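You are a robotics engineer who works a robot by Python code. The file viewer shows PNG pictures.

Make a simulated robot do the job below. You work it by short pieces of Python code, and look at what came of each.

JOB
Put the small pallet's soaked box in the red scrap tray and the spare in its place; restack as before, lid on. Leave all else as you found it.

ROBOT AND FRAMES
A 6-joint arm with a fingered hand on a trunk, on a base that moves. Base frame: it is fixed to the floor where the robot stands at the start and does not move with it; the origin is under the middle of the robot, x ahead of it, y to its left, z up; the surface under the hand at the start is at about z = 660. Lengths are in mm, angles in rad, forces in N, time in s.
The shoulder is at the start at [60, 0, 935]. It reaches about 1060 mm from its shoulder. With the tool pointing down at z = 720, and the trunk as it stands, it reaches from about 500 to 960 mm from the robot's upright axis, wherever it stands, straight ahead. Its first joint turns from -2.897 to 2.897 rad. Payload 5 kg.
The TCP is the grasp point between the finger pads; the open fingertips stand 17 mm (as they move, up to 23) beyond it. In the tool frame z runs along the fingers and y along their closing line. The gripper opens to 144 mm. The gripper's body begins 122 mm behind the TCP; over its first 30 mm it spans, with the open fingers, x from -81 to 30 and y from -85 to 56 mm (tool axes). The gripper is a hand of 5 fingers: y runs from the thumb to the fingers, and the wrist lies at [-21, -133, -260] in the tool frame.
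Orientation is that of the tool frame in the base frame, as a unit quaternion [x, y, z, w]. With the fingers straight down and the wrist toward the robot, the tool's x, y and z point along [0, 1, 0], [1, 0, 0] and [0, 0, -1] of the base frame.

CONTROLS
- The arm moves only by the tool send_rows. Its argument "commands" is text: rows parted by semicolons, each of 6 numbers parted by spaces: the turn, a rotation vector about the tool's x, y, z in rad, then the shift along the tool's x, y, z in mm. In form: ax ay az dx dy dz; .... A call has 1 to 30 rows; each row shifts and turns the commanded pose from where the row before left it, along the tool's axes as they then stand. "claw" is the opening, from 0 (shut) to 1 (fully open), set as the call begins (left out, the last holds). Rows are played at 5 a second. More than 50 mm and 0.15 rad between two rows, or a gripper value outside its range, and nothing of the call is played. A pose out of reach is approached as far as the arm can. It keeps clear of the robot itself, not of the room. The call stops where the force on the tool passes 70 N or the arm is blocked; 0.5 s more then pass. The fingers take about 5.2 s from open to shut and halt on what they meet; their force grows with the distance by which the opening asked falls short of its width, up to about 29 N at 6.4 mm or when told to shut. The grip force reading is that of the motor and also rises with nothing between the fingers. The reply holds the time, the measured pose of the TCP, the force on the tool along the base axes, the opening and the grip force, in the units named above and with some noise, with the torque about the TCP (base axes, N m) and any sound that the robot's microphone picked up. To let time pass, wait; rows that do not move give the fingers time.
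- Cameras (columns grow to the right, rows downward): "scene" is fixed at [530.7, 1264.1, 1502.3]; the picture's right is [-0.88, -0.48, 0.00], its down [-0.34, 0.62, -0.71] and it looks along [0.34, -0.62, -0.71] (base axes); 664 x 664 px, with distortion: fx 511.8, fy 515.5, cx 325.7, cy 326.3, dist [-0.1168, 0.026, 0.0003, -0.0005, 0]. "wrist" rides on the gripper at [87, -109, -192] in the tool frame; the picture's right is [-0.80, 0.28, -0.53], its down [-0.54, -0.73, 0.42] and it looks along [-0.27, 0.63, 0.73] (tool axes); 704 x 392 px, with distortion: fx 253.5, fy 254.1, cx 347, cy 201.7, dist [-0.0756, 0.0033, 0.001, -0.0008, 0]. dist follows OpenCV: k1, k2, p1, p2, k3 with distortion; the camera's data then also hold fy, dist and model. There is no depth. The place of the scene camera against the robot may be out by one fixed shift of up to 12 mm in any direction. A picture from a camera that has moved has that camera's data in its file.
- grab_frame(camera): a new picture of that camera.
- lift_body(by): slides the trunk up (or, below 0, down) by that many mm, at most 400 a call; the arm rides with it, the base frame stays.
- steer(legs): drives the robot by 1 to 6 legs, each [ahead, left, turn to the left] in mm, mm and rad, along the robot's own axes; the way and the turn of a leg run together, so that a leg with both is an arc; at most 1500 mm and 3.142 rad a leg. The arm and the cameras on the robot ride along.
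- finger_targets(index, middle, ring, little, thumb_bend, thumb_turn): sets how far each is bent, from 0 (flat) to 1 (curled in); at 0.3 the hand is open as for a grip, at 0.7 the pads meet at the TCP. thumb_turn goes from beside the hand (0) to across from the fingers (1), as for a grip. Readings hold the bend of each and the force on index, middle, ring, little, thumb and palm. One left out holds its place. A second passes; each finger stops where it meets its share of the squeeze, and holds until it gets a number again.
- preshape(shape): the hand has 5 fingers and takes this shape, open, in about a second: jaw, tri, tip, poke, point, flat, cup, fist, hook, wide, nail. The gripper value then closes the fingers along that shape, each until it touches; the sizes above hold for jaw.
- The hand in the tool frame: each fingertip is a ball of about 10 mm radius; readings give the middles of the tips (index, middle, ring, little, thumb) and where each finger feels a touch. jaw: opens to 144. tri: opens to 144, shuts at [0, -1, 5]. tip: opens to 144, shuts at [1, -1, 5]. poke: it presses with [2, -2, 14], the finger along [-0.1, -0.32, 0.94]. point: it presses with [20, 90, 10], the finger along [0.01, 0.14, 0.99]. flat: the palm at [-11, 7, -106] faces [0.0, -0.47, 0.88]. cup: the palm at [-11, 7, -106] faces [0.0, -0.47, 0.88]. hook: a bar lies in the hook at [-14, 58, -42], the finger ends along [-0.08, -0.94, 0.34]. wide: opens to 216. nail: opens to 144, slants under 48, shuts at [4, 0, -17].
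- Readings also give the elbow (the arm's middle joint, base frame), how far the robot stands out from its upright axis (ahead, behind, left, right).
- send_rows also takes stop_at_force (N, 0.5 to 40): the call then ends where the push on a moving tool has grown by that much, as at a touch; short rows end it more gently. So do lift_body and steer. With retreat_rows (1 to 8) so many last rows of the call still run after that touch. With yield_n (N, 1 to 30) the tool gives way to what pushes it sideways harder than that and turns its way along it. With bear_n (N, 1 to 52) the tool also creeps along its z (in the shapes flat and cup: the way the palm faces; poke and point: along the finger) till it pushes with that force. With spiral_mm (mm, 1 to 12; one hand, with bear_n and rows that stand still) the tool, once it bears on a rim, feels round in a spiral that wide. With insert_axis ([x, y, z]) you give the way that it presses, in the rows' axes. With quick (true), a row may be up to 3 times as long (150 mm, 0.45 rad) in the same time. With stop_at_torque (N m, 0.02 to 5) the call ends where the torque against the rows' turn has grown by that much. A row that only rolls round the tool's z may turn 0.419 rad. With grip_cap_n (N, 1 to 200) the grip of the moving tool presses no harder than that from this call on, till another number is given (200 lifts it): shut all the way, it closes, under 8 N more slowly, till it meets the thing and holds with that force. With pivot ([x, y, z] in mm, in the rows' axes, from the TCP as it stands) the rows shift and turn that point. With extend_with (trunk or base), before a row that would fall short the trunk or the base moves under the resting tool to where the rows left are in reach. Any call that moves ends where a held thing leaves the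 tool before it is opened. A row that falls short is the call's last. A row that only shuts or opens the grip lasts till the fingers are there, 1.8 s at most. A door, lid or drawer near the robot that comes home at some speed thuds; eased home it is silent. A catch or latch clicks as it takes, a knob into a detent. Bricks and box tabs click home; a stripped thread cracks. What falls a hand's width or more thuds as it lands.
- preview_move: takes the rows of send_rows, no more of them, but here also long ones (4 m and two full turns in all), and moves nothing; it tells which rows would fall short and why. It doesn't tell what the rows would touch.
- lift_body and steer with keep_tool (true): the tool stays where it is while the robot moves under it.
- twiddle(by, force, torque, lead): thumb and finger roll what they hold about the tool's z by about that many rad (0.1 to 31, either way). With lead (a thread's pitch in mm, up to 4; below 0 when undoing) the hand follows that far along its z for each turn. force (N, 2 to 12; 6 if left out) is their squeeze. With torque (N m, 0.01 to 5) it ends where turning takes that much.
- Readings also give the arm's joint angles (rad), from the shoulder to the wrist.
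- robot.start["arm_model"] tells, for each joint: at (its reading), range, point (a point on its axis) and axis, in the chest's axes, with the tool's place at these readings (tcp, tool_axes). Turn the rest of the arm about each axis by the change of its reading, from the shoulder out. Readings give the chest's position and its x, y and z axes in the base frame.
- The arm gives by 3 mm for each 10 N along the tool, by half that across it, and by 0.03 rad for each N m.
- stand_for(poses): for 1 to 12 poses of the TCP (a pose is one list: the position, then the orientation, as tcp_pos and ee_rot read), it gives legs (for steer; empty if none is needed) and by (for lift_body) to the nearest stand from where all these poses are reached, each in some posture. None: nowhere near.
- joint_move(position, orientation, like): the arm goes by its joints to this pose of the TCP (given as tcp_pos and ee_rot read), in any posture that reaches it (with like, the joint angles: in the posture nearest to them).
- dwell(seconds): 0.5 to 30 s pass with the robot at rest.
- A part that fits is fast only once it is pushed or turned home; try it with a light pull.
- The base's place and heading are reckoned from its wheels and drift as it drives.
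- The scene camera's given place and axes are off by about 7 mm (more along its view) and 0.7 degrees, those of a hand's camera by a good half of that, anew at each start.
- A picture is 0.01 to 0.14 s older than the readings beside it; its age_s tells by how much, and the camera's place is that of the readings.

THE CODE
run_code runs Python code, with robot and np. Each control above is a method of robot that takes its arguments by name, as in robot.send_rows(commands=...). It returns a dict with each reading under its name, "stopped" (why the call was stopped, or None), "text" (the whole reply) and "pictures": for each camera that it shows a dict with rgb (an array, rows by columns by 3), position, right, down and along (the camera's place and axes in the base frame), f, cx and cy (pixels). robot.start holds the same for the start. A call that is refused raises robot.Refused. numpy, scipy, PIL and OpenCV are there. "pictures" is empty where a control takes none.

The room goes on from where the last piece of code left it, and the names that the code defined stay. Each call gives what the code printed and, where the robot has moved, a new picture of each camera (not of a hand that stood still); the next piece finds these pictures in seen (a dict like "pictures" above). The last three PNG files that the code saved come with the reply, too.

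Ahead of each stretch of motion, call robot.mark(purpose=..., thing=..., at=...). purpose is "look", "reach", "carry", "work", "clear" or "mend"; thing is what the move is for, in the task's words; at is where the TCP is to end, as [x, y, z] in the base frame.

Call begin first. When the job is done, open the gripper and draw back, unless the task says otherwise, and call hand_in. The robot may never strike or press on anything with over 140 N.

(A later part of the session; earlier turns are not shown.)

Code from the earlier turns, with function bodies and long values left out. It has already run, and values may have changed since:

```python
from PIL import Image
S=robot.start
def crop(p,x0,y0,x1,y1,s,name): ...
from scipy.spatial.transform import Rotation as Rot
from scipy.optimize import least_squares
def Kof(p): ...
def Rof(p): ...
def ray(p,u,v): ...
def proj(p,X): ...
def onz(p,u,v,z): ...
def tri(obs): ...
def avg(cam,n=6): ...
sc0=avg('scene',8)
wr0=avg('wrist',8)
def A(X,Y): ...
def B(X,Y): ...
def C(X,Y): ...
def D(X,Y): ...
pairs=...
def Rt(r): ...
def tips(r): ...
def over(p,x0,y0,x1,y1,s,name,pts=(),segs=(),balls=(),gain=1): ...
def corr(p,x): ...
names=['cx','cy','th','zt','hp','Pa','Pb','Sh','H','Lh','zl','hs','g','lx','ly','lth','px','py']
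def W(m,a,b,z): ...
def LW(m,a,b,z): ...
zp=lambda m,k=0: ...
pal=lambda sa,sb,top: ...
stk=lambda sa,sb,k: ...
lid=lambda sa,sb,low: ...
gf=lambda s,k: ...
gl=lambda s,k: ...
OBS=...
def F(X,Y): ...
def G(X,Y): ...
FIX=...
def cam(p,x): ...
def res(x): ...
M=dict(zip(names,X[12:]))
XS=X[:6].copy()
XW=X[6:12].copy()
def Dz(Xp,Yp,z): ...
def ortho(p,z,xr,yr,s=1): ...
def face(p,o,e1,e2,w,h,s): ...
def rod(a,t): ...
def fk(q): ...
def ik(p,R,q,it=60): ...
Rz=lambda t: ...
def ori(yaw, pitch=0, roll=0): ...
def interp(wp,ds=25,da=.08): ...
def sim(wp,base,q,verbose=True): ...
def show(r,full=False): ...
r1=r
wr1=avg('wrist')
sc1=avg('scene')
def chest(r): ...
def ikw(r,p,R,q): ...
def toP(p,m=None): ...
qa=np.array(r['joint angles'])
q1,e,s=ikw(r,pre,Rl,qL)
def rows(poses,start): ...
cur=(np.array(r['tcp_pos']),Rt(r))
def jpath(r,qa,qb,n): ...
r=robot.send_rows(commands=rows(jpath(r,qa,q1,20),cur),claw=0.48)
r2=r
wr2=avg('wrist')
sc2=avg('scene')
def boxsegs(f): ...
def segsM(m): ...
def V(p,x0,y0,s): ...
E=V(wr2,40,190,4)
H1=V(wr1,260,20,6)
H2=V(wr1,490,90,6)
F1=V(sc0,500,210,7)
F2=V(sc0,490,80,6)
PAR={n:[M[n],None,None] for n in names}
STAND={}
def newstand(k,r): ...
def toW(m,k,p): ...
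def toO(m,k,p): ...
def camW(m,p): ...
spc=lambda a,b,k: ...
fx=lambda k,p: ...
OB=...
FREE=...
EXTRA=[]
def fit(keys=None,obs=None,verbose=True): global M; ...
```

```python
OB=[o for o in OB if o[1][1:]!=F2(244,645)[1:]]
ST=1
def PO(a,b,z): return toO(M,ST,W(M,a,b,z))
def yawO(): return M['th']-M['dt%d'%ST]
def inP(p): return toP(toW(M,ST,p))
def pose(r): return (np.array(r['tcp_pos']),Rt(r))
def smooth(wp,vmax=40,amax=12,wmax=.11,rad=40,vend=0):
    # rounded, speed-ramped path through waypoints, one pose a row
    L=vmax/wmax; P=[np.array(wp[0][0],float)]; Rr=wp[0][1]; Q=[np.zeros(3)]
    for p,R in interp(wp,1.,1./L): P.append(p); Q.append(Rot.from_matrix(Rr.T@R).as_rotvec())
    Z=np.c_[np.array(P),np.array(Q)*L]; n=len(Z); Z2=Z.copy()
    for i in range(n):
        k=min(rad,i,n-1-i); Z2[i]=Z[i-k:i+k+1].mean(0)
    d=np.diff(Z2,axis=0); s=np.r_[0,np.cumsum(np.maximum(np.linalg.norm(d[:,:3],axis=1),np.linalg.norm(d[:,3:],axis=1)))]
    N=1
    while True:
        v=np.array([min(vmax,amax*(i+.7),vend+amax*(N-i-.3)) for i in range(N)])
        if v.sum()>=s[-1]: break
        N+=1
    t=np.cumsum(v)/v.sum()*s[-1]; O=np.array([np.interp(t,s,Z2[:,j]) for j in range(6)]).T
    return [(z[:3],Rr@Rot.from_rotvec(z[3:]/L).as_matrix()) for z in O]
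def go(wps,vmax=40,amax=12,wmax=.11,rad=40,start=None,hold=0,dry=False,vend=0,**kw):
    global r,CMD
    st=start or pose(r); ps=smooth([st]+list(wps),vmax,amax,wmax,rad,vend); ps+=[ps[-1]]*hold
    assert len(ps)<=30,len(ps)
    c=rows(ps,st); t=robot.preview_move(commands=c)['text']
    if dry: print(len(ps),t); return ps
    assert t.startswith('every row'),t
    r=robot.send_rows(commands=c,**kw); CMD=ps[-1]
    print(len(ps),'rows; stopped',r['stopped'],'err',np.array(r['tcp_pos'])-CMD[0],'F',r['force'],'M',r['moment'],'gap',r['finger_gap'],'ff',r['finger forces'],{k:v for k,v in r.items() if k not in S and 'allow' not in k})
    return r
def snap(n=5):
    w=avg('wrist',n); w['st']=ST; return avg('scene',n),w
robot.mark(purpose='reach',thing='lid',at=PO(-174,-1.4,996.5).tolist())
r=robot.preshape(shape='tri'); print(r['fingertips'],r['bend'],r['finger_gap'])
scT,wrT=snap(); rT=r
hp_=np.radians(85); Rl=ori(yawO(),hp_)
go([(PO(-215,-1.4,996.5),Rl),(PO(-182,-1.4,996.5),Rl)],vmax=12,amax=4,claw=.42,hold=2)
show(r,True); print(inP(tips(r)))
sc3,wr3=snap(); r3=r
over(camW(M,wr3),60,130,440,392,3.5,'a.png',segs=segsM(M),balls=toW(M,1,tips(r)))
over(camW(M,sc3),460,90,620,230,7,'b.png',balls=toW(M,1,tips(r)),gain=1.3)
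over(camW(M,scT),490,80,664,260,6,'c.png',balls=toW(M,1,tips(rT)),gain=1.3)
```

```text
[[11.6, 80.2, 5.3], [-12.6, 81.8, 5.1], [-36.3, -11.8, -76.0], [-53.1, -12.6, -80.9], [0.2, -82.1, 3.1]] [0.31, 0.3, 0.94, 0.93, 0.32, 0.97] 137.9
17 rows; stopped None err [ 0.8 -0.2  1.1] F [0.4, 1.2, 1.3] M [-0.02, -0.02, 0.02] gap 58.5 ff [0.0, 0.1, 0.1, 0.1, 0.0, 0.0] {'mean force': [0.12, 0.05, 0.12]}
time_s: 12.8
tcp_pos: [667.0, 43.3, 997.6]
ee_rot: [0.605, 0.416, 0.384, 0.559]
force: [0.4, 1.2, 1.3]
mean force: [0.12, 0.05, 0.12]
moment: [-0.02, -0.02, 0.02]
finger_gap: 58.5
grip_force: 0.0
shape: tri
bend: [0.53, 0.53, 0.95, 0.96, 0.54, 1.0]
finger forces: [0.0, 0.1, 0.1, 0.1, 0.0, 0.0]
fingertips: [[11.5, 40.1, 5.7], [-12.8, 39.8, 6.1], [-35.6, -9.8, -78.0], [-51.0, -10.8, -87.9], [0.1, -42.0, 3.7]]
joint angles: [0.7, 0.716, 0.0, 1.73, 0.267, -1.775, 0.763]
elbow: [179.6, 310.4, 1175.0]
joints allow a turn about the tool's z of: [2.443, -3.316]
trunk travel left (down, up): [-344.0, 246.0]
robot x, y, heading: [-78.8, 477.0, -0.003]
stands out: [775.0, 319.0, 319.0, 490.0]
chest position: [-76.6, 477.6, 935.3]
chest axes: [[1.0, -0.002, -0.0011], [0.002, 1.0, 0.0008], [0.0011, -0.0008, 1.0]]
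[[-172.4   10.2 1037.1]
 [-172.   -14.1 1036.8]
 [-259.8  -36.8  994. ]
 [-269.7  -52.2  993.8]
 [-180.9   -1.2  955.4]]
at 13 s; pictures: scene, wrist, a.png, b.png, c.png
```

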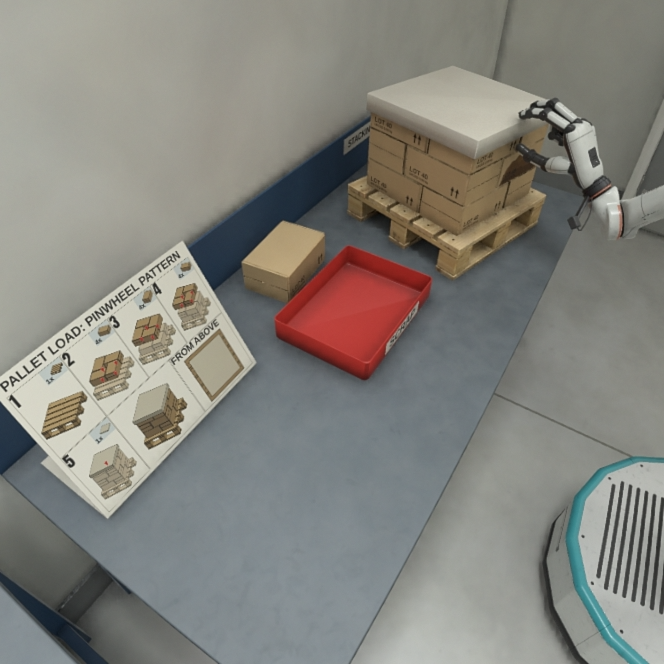

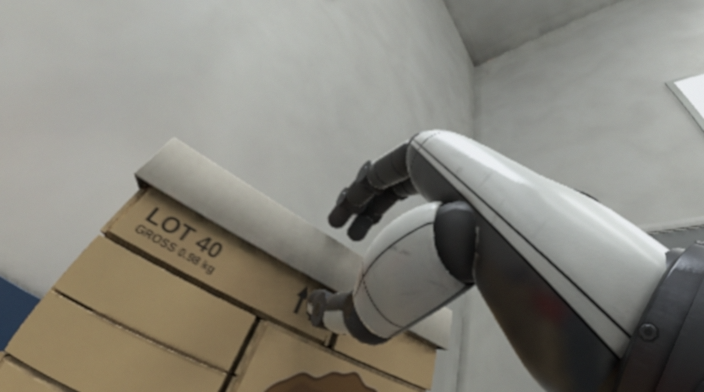

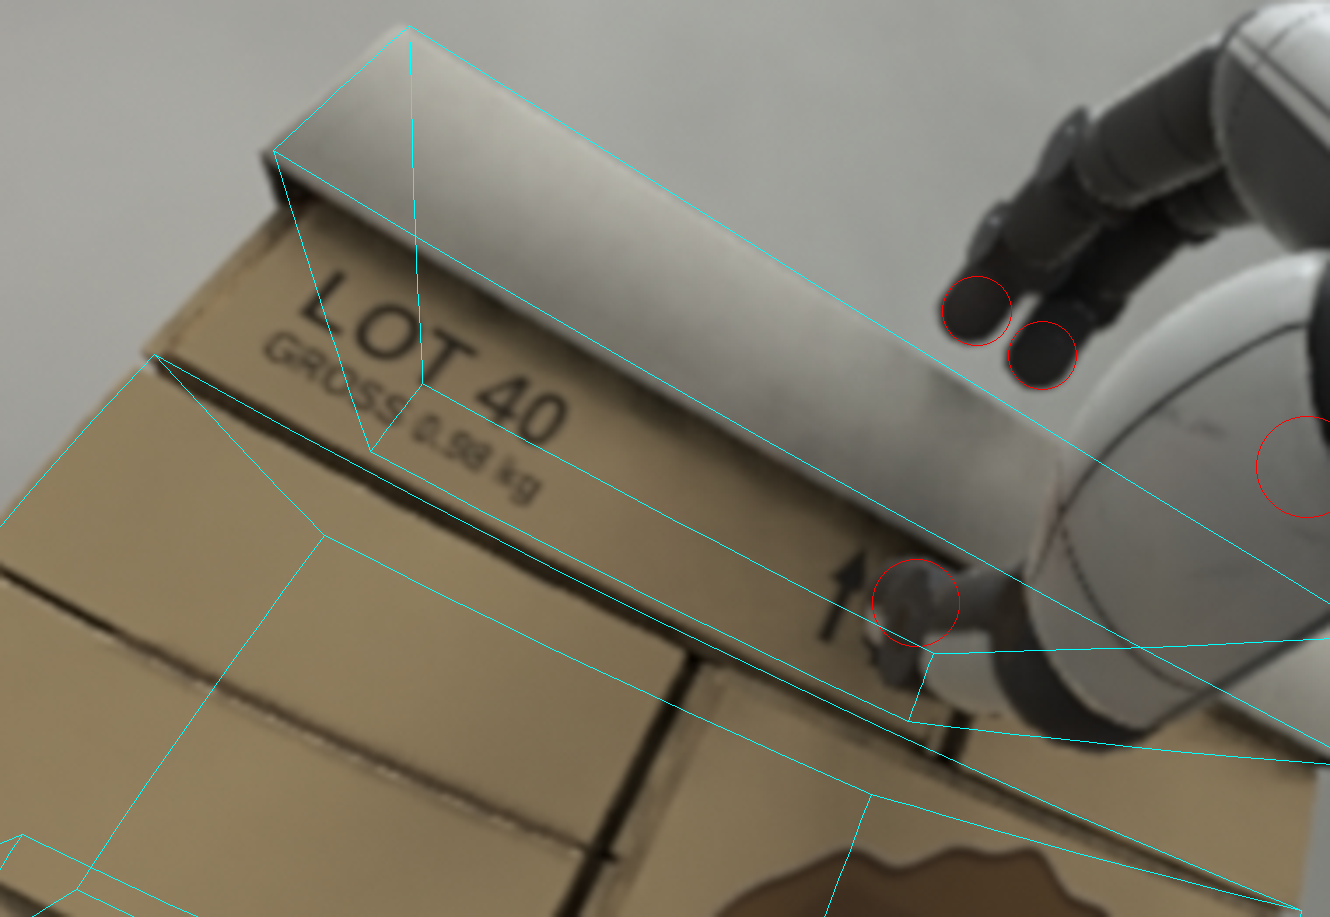

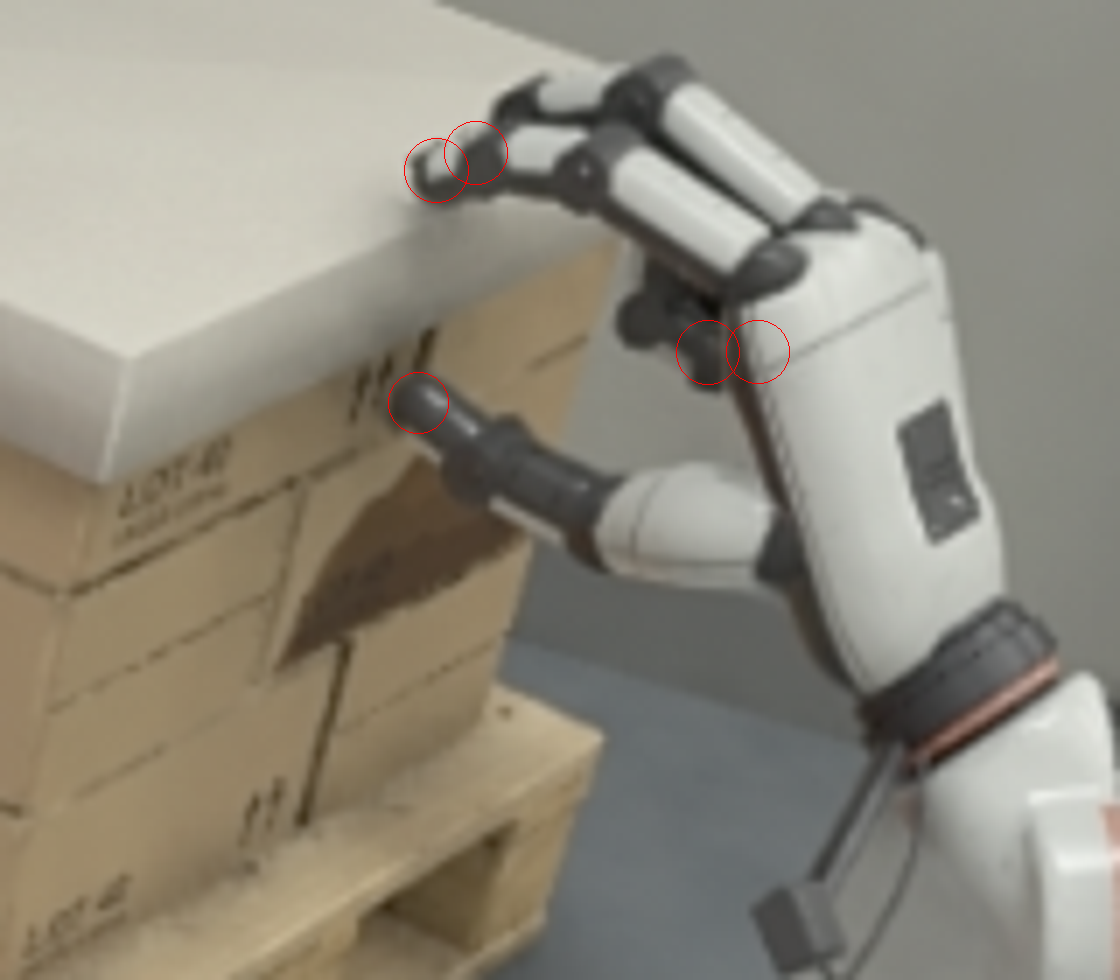

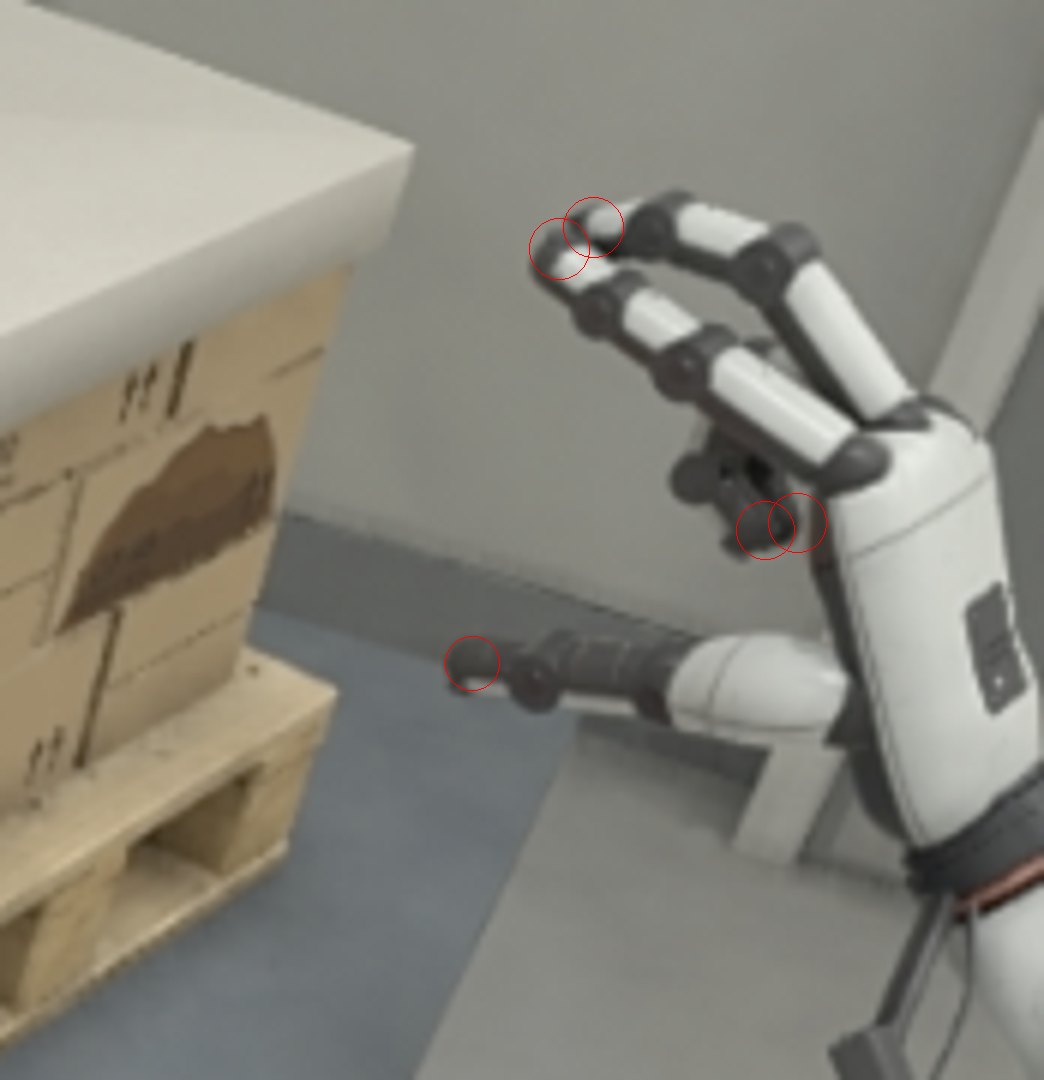

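```python
E3=V(wr3,60,130,3.5)
OB+=[(f,o,1.0) for f,o in [(lid(-1,1,0),E3(403,20)),(lid(-1,1,1),E3(260,151)),(stk(-1,1,2),E3(146,359)),(gf(1,2),E3(697,655)),(gf(-1,2),E3(944,761))]]
OB+=[(fx(1,tips(r3)[0]),E3(971,311),1.5),(fx(1,tips(r3)[1]),E3(1039,356),1.5)]
fit(verbose=False); print({k:round(v,3) for k,v in M.items()})
print(inP(tips(r)))
Rl=ori(yawO(),hp_)
zc=M['zl']-M['hs']/2+.5
go([(PO(-M['Sh']-10.5,M['ly'],zc),Rl)],vmax=1,amax=1,stop_at_force=1.5,hold=2)
print(inP(tips(r)),r['fingertips'])
```

```text
{'cx': np.float64(839.334), 'cy': np.float64(-9.03), 'th': np.float64(-0.356), 'zt': np.float64(665.445), 'hp': np.float64(97.301), 'Pa': np.float64(198.559), 'Pb': np.float64(197.474), 'Sh': np.float64(160.378), 'H': np.float64(83.491), 'Lh': np.float64(170.436), 'zl': np.float64(1017.677), 'hs': np.float64(43.247), 'g': np.float64(33.39), 'lx': np.float64(0.229), 'ly': np.float64(-1.25), 'lth': np.float64(0.001), 'px': np.float64(-0.535), 'py': np.float64(1.072), 's0': np.float64(-0.893), 'w0': np.float64(5.166), 's1': np.float64(1.754), 'w1': np.float64(0.635), 's2': np.float64(2.444), 'w2': np.float64(5.202), 's3': np.float64(0.006), 'w3': np.float64(-0.001), 's4': np.float64(0.002), 'w4': np.float64(-0.005), 's5': np.float64(0.003), 'w5': np.float64(-0.003), 'dx1': np.float64(-1.347), 'dy1': np.float64(1.996), 'dt1': np.float64(0.009), 'spx': np.float64(1103.391), 'spy': np.float64(426.804), 'spt': np.float64(0.042), 'BL': np.float64(193.18), 'BW': np.float64(126.839)}
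[[-171.5    9.9 1037.1]
 [-171.2  -14.4 1036.8]
 [-258.9  -37.2  994. ]
 [-268.9  -52.6  993.8]
 [-180.    -1.6  955.4]]
13 rows; stopped stopped in row 11: the force on the tool changed by as much as was asked; the commanded pose now lies on the row's line, as far along as the tool got err [-3.5 -0.7  0.1] F [-0.3, -0.8, -0.3] M [-0.02, -0.01, -0.03] gap 58.5 ff [0.0, 0.0, 0.1, 0.0, 0.2, 0.0] {'stopped in row 11': "the force on the tool changed by as much as was asked; the commanded pose now lies on the row's line, as far along as the tool got"}
[[-164.7    8.7 1036.1]
 [-164.3  -15.6 1035.9]
 [-252.4  -38.9  994.1]
 [-262.3  -54.3  994.1]
 [-173.9   -3.4  954.5]] [[11.5, 40.1, 5.7], [-12.8, 39.8, 6.1], [-35.6, -9.8, -78.0], [-51.0, -10.8, -87.9], [0.1, -42.0, 3.7]]
at 15 s; pictures: scene, wrist
```

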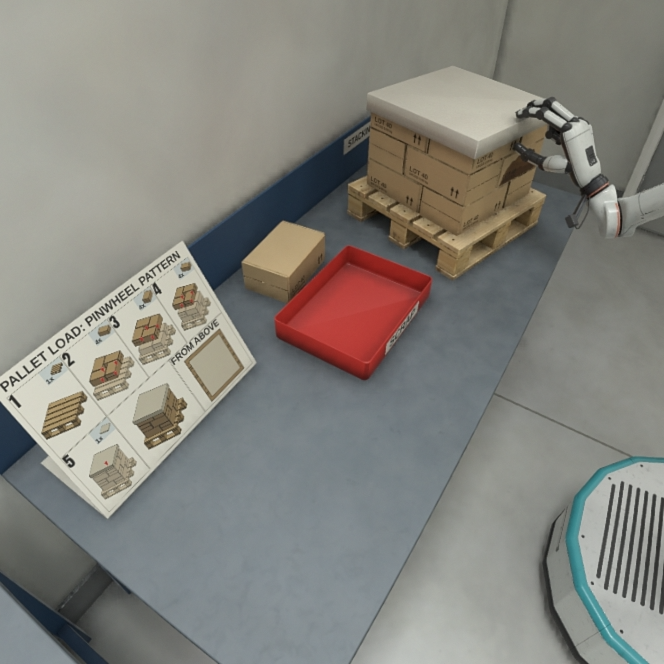

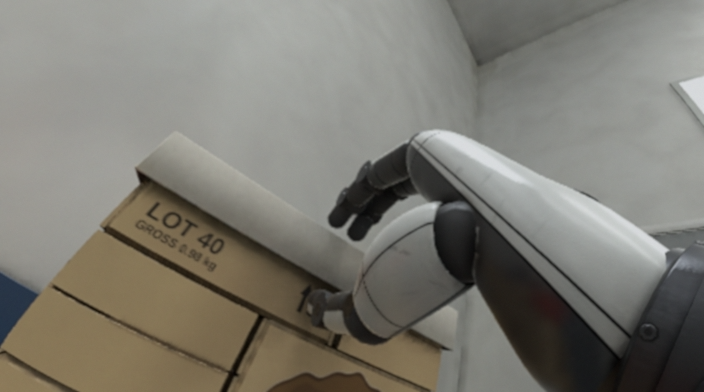

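```python
Z='0 0 0 0 0 0'
r=robot.send_rows(commands=';'.join([Z]*4),claw=0); show(r,True); print(inP(tips(r)))
sc4,wr4=snap(); r4=r
over(camW(M,wr4),60,110,480,392,3.2,'a.png',segs=segsM(M),balls=toW(M,1,tips(r)))
over(camW(M,sc4),340,40,620,230,4,'b.png',balls=toW(M,1,tips(r)),gain=1.3)
```

```text
time_s: 17.8
tcp_pos: [673.4, 40.5, 996.5]
ee_rot: [0.608, 0.42, 0.38, 0.556]
force: [-0.9, 0.5, 1.9]
mean force: [-1.52, 0.55, 0.56]
moment: [0.2, 0.1, 0.03]
finger_gap: 32.6
grip_force: 29.4
shape: tri
bend: [0.6, 0.6, 1.0, 1.0, 0.63, 1.0]
finger forces: [12.0, 10.9, 0.0, 0.1, 28.7, 0.0]
fingertips: [[11.8, 29.0, 5.4], [-12.6, 28.4, 5.5], [-35.2, -9.0, -90.0], [-51.9, -8.7, -98.8], [0.2, -19.4, 2.6]]
touch: [[12.0, 22.3, 5.8], [-12.8, 20.4, 5.5], -, -, [-5.9, -21.7, 15.5]]
joint angles: [0.696, 0.723, 0.0, 1.71, 0.25, -1.742, 0.75]
elbow: [183.6, 306.5, 1173.9]
joints allow a turn about the tool's z of: [2.443, -3.316]
trunk travel left (down, up): [-344.0, 246.0]
robot x, y, heading: [-78.7, 477.0, -0.003]
stands out: [780.0, 319.0, 319.0, 489.0]
chest position: [-76.7, 477.7, 935.3]
chest axes: [[1.0, -0.002, -0.0009], [0.002, 1.0, 0.0007], [0.0009, -0.0007, 1.0]]
[[-165.3   10.  1024.8]
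 [-165.3  -14.4 1024.3]
 [-263.9  -37.1  996. ]
 [-272.6  -53.8  997.2]
 [-172.6   -1.9  976.9]]
at 18 s; pictures: scene, wrist, a.png, b.png
```

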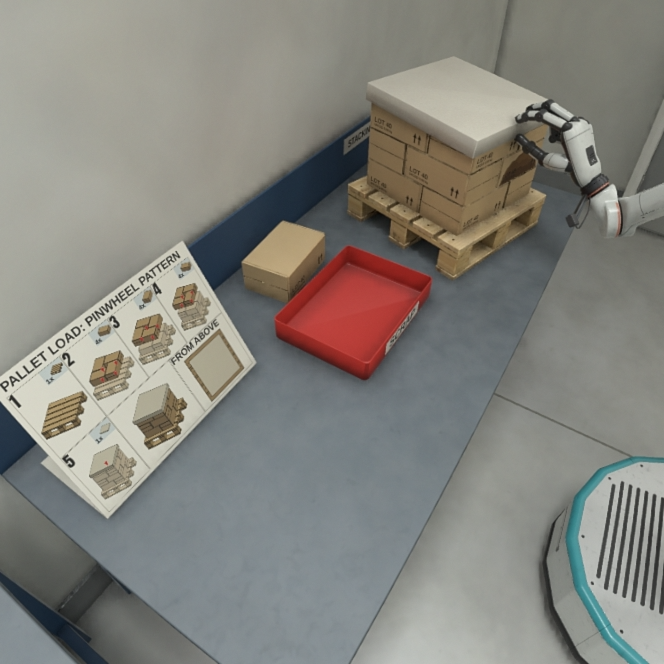

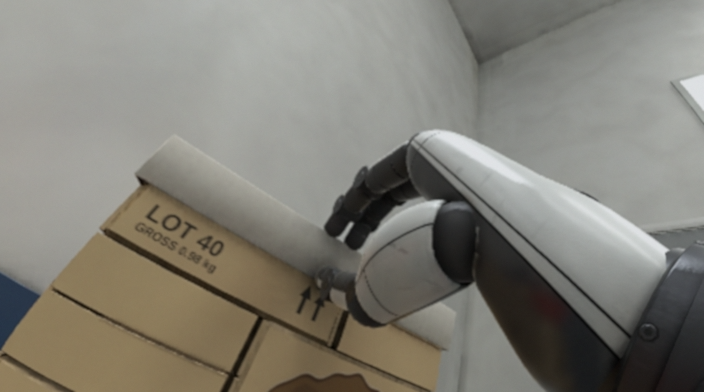

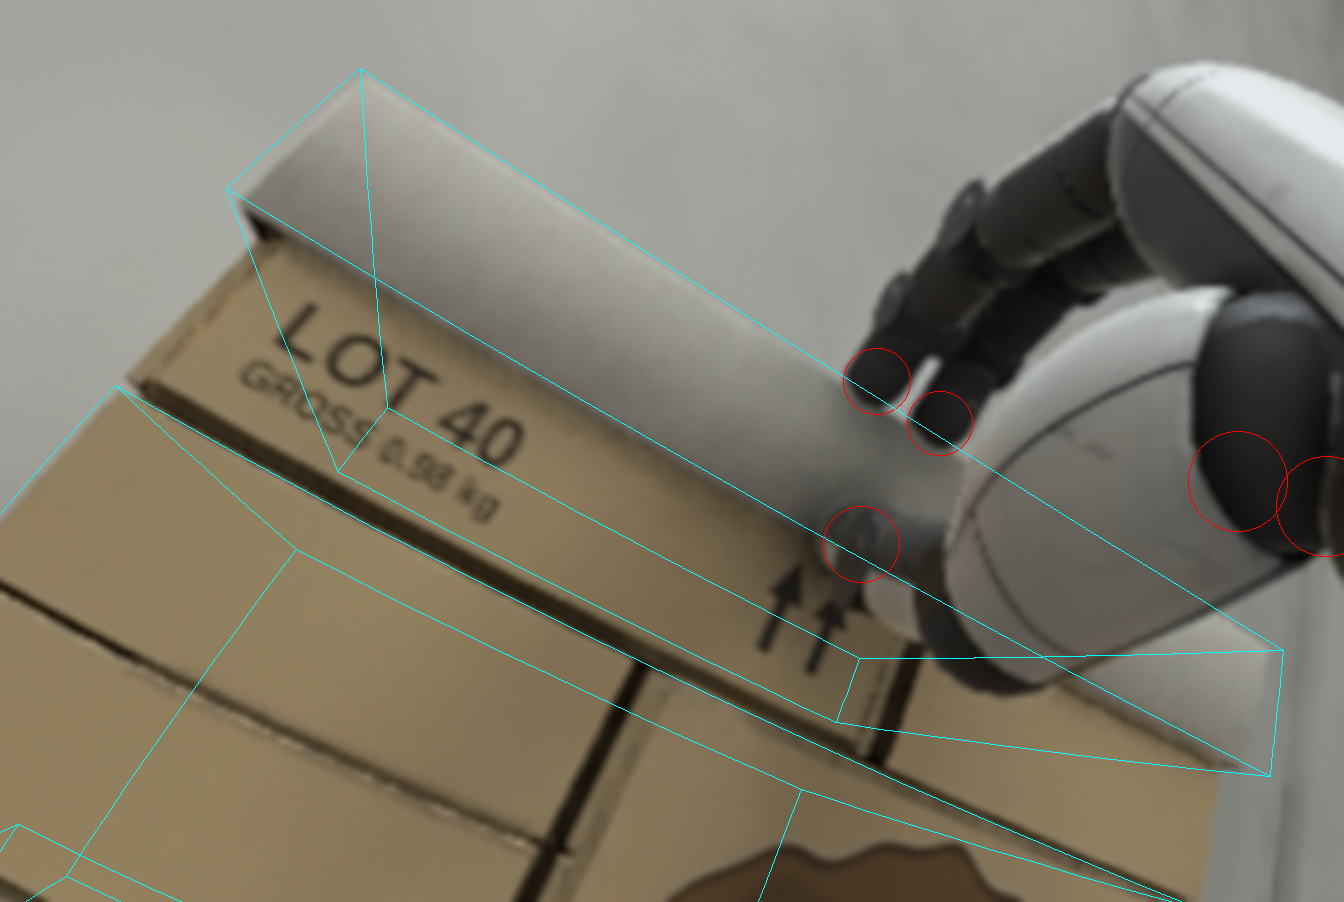

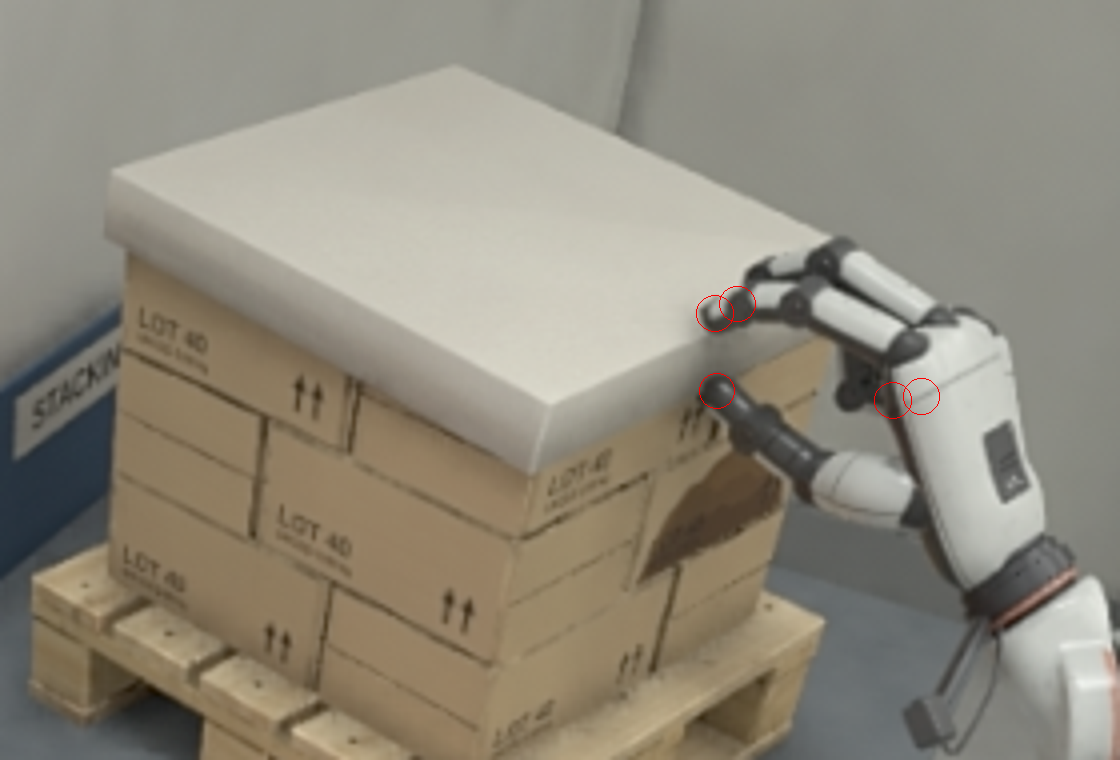

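```python
robot.mark(purpose='carry',thing='lid',at=[510,870,688])
p4,R4=pose(r); eaO=Rz(yawO())@[1,0,0]; ebO=Rz(yawO())@[0,1,0]
Rlv=rod(ebO,np.radians(3))@R4
go([(p4-4*eaO+[0,0,10],R4),(p4-5*eaO+[0,0,70],Rlv)],vmax=7,amax=2,rad=6,hold=4)
show(r,True)
sc5,wr5=snap(); r5=r
crop(sc5,340,10,620,210,4,'a.png'); crop(wr5,60,110,480,392,3.2,'b.png')
```

```text
18 rows; stopped None err [0.2 2.2 1. ] F [-0.3, 0.1, -1.4] M [0.07, 0.19, 0.0] gap 30.6 ff [10.8, 10.8, 0.1, 0.0, 31.9, 0.0] {'mean force': [0.12, -0.3, -1.22], 'touch': [[10.8, 20.0, 5.8], [-13.3, 20.3, 6.3], None, None, [-9.6, -21.5, 14.4]]}
time_s: 22.1
tcp_pos: [668.9, 44.5, 1067.5]
ee_rot: [0.622, 0.427, 0.371, 0.54]
force: [-0.3, 0.1, -1.4]
mean force: [0.12, -0.3, -1.22]
moment: [0.07, 0.19, 0.0]
finger_gap: 30.6
grip_force: 29.3
shape: tri
bend: [0.61, 0.6, 1.0, 1.0, 0.64, 1.0]
finger forces: [10.8, 10.8, 0.1, 0.0, 31.9, 0.0]
fingertips: [[11.9, 26.7, 4.9], [-12.9, 27.7, 3.7], [-34.8, -7.5, -92.7], [-53.3, -6.6, -100.0], [-2.0, -20.0, 2.8]]
touch: [[10.8, 20.0, 5.8], [-13.3, 20.3, 6.3], -, -, [-9.6, -21.5, 14.4]]
joint angles: [0.698, 0.548, 0.0, 1.752, 0.136, -1.515, 0.7]
elbow: [148.7, 337.0, 1218.7]
joints allow a turn about the tool's z of: [2.618, -3.142]
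trunk travel left (down, up): [-344.0, 246.0]
robot x, y, heading: [-78.8, 477.0, -0.003]
stands out: [777.0, 319.0, 319.0, 486.0]
chest position: [-76.6, 477.6, 935.3]
chest axes: [[1.0, -0.0021, -0.0011], [0.0021, 1.0, 0.0008], [0.0011, -0.0008, 1.0]]
at 22 s; pictures: scene, wrist, a.png, b.png
```

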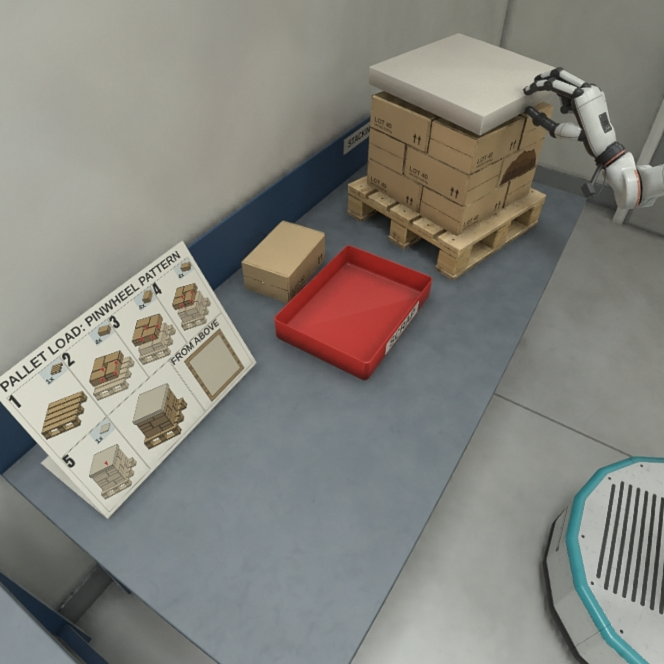

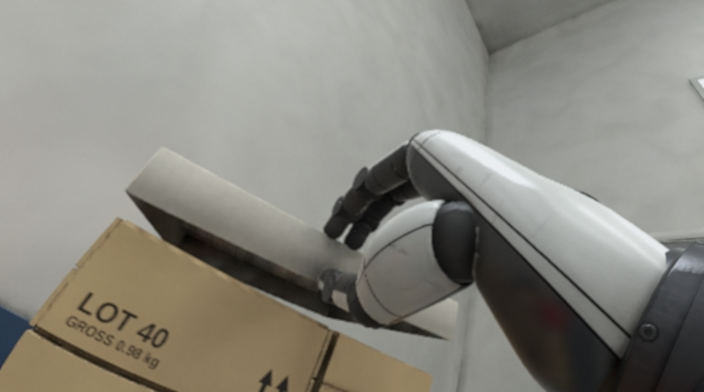

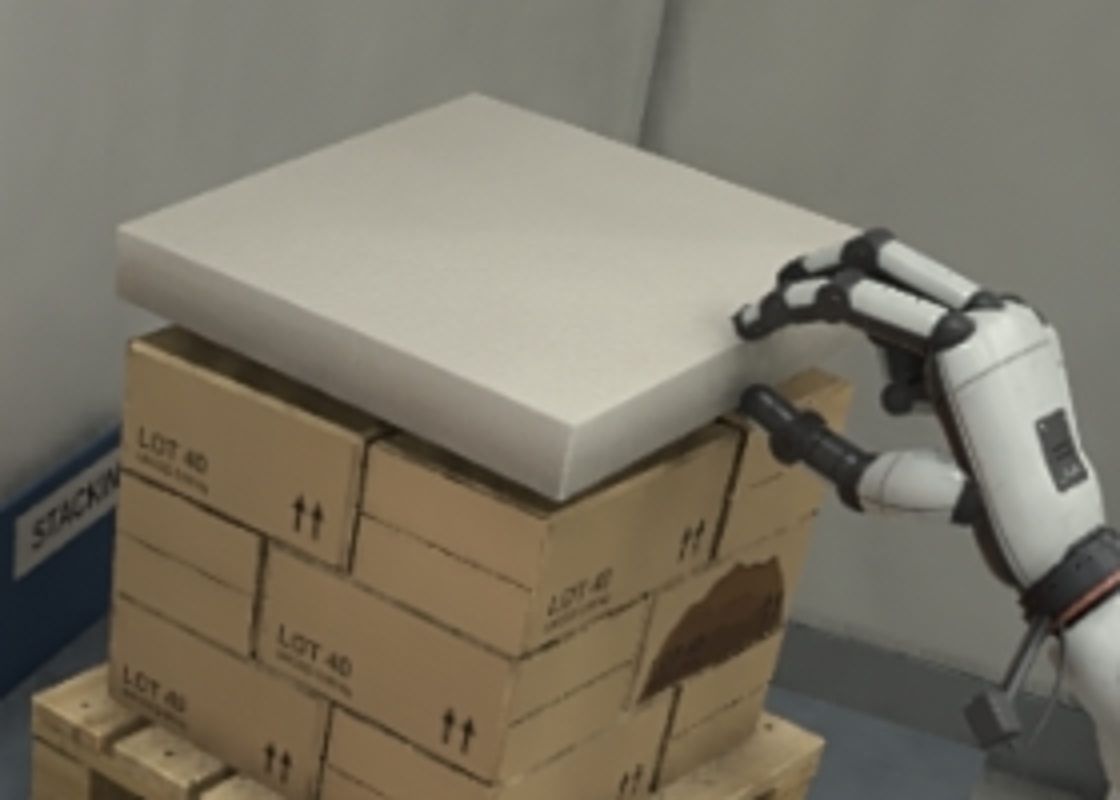

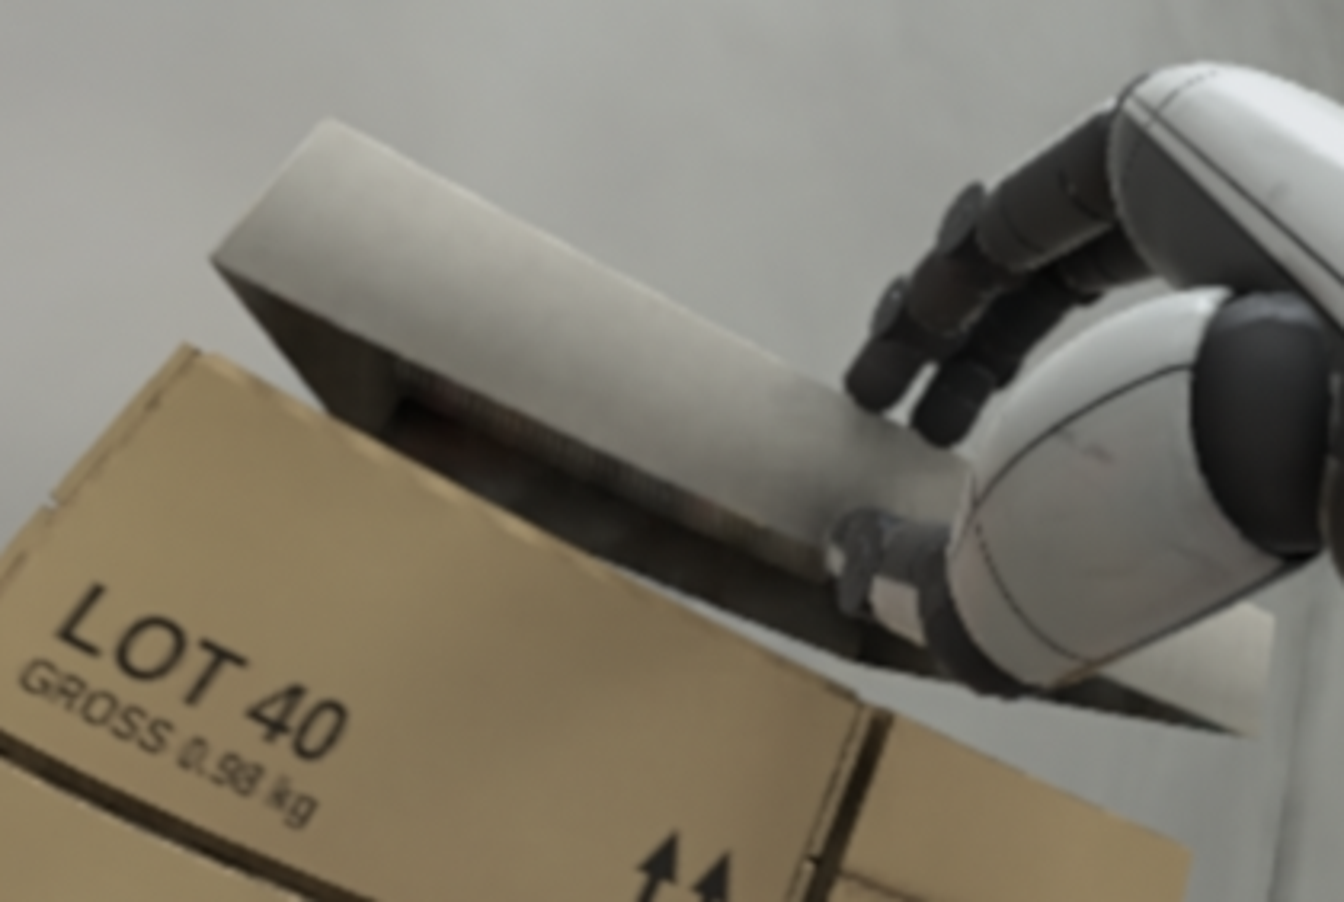

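```python
def fitbody(obs,p0,R0_,prior=None):
    def res(x):
        R=Rot.from_rotvec(x[3:]).as_matrix()@R0_; o=[]
        for c,(p,u,v) in obs: o+=list(proj(camW(M,p),p0+x[:3]+R@np.array(c,float))[0]-[u,v])
        if prior is not None: o+=list(x/np.array(prior))
        return np.array(o)
    s=least_squares(res,np.zeros(6),x_scale='jac'); R=Rot.from_rotvec(s.x[3:]).as_matrix()@R0_
    print('pos',p0+s.x[:3],'ypr deg',Rot.from_matrix(R).as_euler('ZYX',degrees=True),'res',s.fun)
    return p0+s.x[:3],R
Lh=M['Lh'];hs=M['hs']
lc=lambda a,b,low:[a*Lh,b*Lh,-low*hs]
a5=V(sc5,340,10,4); e5=V(wr5,60,110,3.2)
pl,Rld=fitbody([(lc(-1,1,0),a5(573,424)),(lc(-1,1,1),a5(563,501)),(lc(1,1,0),a5(119,228)),(lc(1,1,1),a5(116,293)),(lc(1,-1,0),a5(475,92)),(lc(-1,1,0),e5(327,116)),(lc(-1,1,1),e5(208,258)),(lc(-1,-1,1),e5(1256,738)),(lc(-1,-1,0),e5(1274,616)),(lc(1,-1,1),e5(857,662))],LW(M,0,0,1090),Rz(M['th']))
print('lid in tool',Rt(r).T@(toO(M,1,pl+Rld@lc(-1,0,0))-r['tcp_pos']),Rt(r).T@(toO(M,1,pl+Rld@lc(-1,0,1))-r['tcp_pos']))
r=robot.dwell(seconds=2.0); print(r['time_s'],r['fingertips'],r['touch'],r['finger forces'],r['finger_gap'])
sc6,wr6=snap()
d=np.abs(wr6['rgb'].astype(int)-wr5['rgb']).sum(2); Image.fromarray(np.clip(d*4,0,255).astype(np.uint8)).save('a.png')
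crop(wr6,60,110,480,392,3.2,'b.png')
s0=camW(M,sc0)
TE=np.array([onz(s0,u,v,M['zt']) for u,v in [(586,197),(498,388),(352,660)]]); print(TE)
w1=camW(M,wr1); print(np.array([onz(w1,u/2,v/2,M['zt']) for u,v in [(3,60),(195,222),(400,368),(690,572)]]))
```

```text
pos [ 839.3   -9.7 1090.5] ypr deg [-20.4  -1.8  -4.1] res [ 0.4 -0.1 -0.8 -0.3 -1.4 -0.7 -1.   0.5 -1.2 -0.7 -0.   0.1 -0.1  0.   1.4  0.1  0.5  0.1 -0.3  0.4]
lid in tool [-0.9 18.5  6.3] [ -4.1 -23.9  13.7]
24.1 [[11.9, 26.7, 4.9], [-12.9, 27.7, 3.7], [-34.8, -7.5, -92.7], [-53.3, -6.6, -100.0], [-2.0, -20.0, 2.8]] [[12.2, 19.9, 6.6], [-12.7, 20.6, 7.1], None, None, [-8.2, -21.9, 14.8]] [10.9, 10.6, 0.0, 0.1, 31.9, 0.0] 30.6
[[ 471.9 -359.4  665.4]
 [ 526.4  529.5  665.4]
 [ 570.7 1113.   665.4]]
[[ 569.2 1031.9  665.4]
 [ 550.2  823.2  665.4]
 [ 540.2  650.8  665.4]
 [ 517.2  375.7  665.4]]
at 24 s; pictures: scene, wrist, a.png, b.png
```

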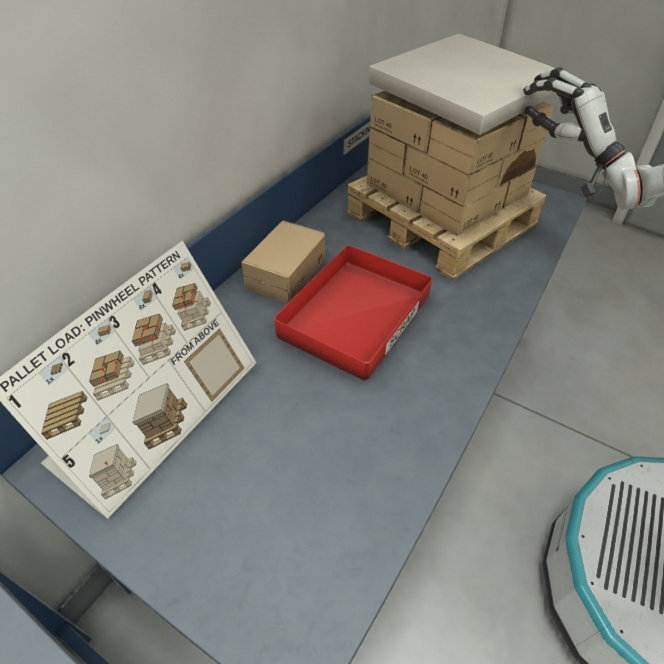

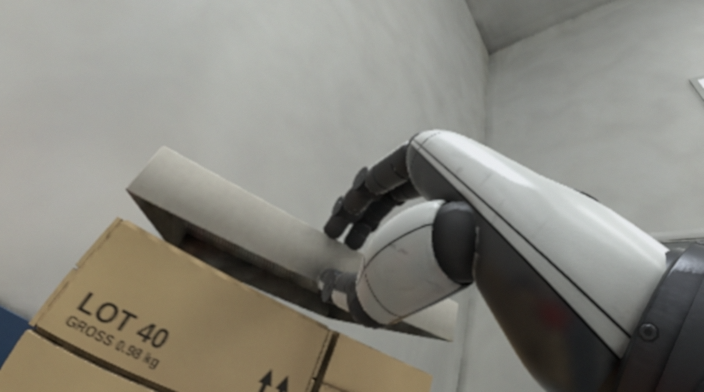

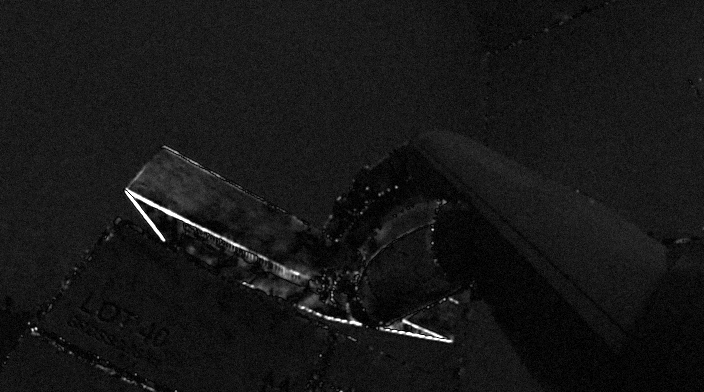

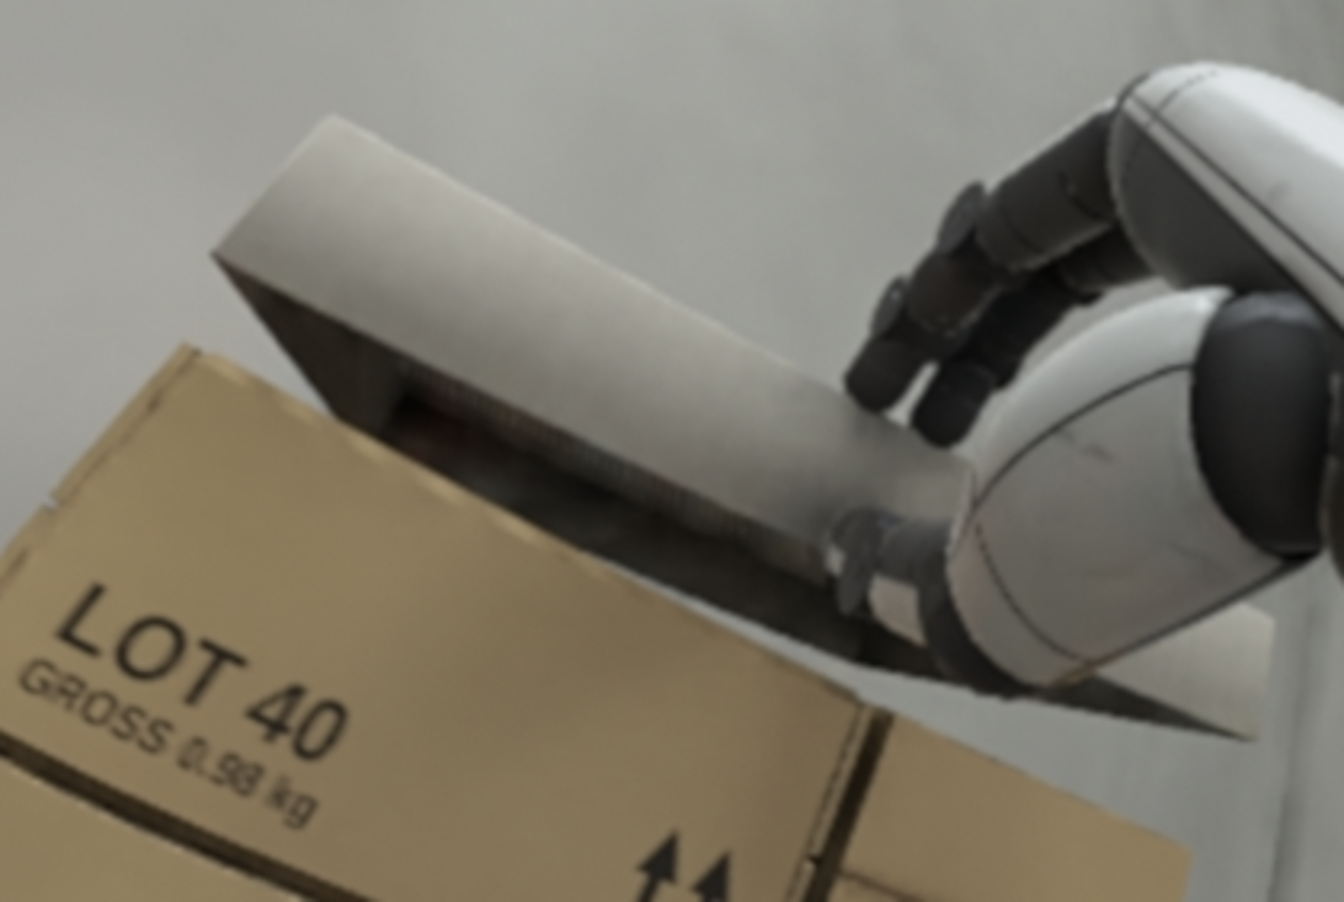

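```python
def RO(R): return Rz(-M['dt%d'%ST])@R
def hold_tf(pw,Rw):
    p,R=pose(r); return R.T@(toO(M,ST,pw)-p),R.T@RO(Rw)
def tool_for(pw,Rw,G):
    R=RO(Rw)@G[1].T; return toO(M,ST,pw)-R@G[0],R
GL=hold_tf(pl,Rld)
lidT=lambda x,y,z,yaw:tool_for(np.array([x,y,z+hs]),Rz(yaw),GL)
zt=M['zt']
for yw in (-.066,0,.08):
    wp=[lidT(810,200,1065,-.28),lidT(760,480,1060,-.15),lidT(705,870,830,yw),lidT(695,880,760,yw),lidT(695,880,zt+16,yw)]
    ps=go(wp+[lidT(695,880,zt-4,yw)],vmax=42,amax=9,rad=90,dry=True)
    if robot.preview_move(commands=rows(ps,pose(r)))['text'].startswith('every'): break
print(yw)
go(wp,vmax=42,amax=8,rad=90); show(r,True)
sc7,wr7=snap(); r7=r
crop(sc7,120,330,520,664,3,'a.png'); crop(wr7,60,110,480,392,3.2,'b.png')
```

```text
30 every row is in reach
fingertips at the last pose, as now bent (base frame): [[530.0, 893.0, 711.0], [527.0, 868.0, 711.0], [424.0, 856.0, 691.0], [416.0, 838.0, 691.0], [519.0, 883.0, 664.0]]
-0.066
30 rows; stopped None err [-2.  -2.4 -1.5] F [0.4, -0.9, -1.5] M [0.03, 0.17, 0.02] gap 30.1 ff [10.0, 11.0, 0.0, 0.0, 30.4, 0.0] {'touch': [[12.1, 18.3, 6.0], [-12.4, 20.1, 6.3], None, None, [-7.2, -22.1, 15.0]]}
time_s: 31.2
tcp_pos: [518.9, 884.0, 706.2]
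ee_rot: [0.577, 0.505, 0.454, 0.454]
force: [0.4, -0.9, -1.5]
moment: [0.03, 0.17, 0.02]
finger_gap: 30.1
grip_force: 29.3
shape: tri
bend: [0.61, 0.61, 1.0, 1.0, 0.64, 1.0]
finger forces: [10.0, 11.0, 0.0, 0.0, 30.4, 0.0]
fingertips: [[12.3, 25.6, 5.0], [-12.6, 26.5, 4.2], [-34.8, -7.5, -92.7], [-53.3, -6.6, -100.0], [1.2, -20.9, 4.2]]
touch: [[12.1, 18.3, 6.0], [-12.4, 20.1, 6.3], -, -, [-7.2, -22.1, 15.0]]
joint angles: [-1.014, 1.251, 0.0, 1.649, 2.007, -2.492, 0.822]
elbow: [167.5, 773.8, 1010.2]
joints allow a turn about the tool's z of: [3.316, -2.443]
trunk travel left (down, up): [-344.0, 246.0]
robot x, y, heading: [-78.8, 477.0, -0.003]
stands out: [621.0, 319.0, 534.0, 319.0]
chest position: [-77.6, 480.9, 935.3]
chest axes: [[1.0, -0.0021, -0.0008], [0.0021, 1.0, -0.002], [0.0008, 0.002, 1.0]]
at 31 s; pictures: scene, wrist, a.png, b.png
```

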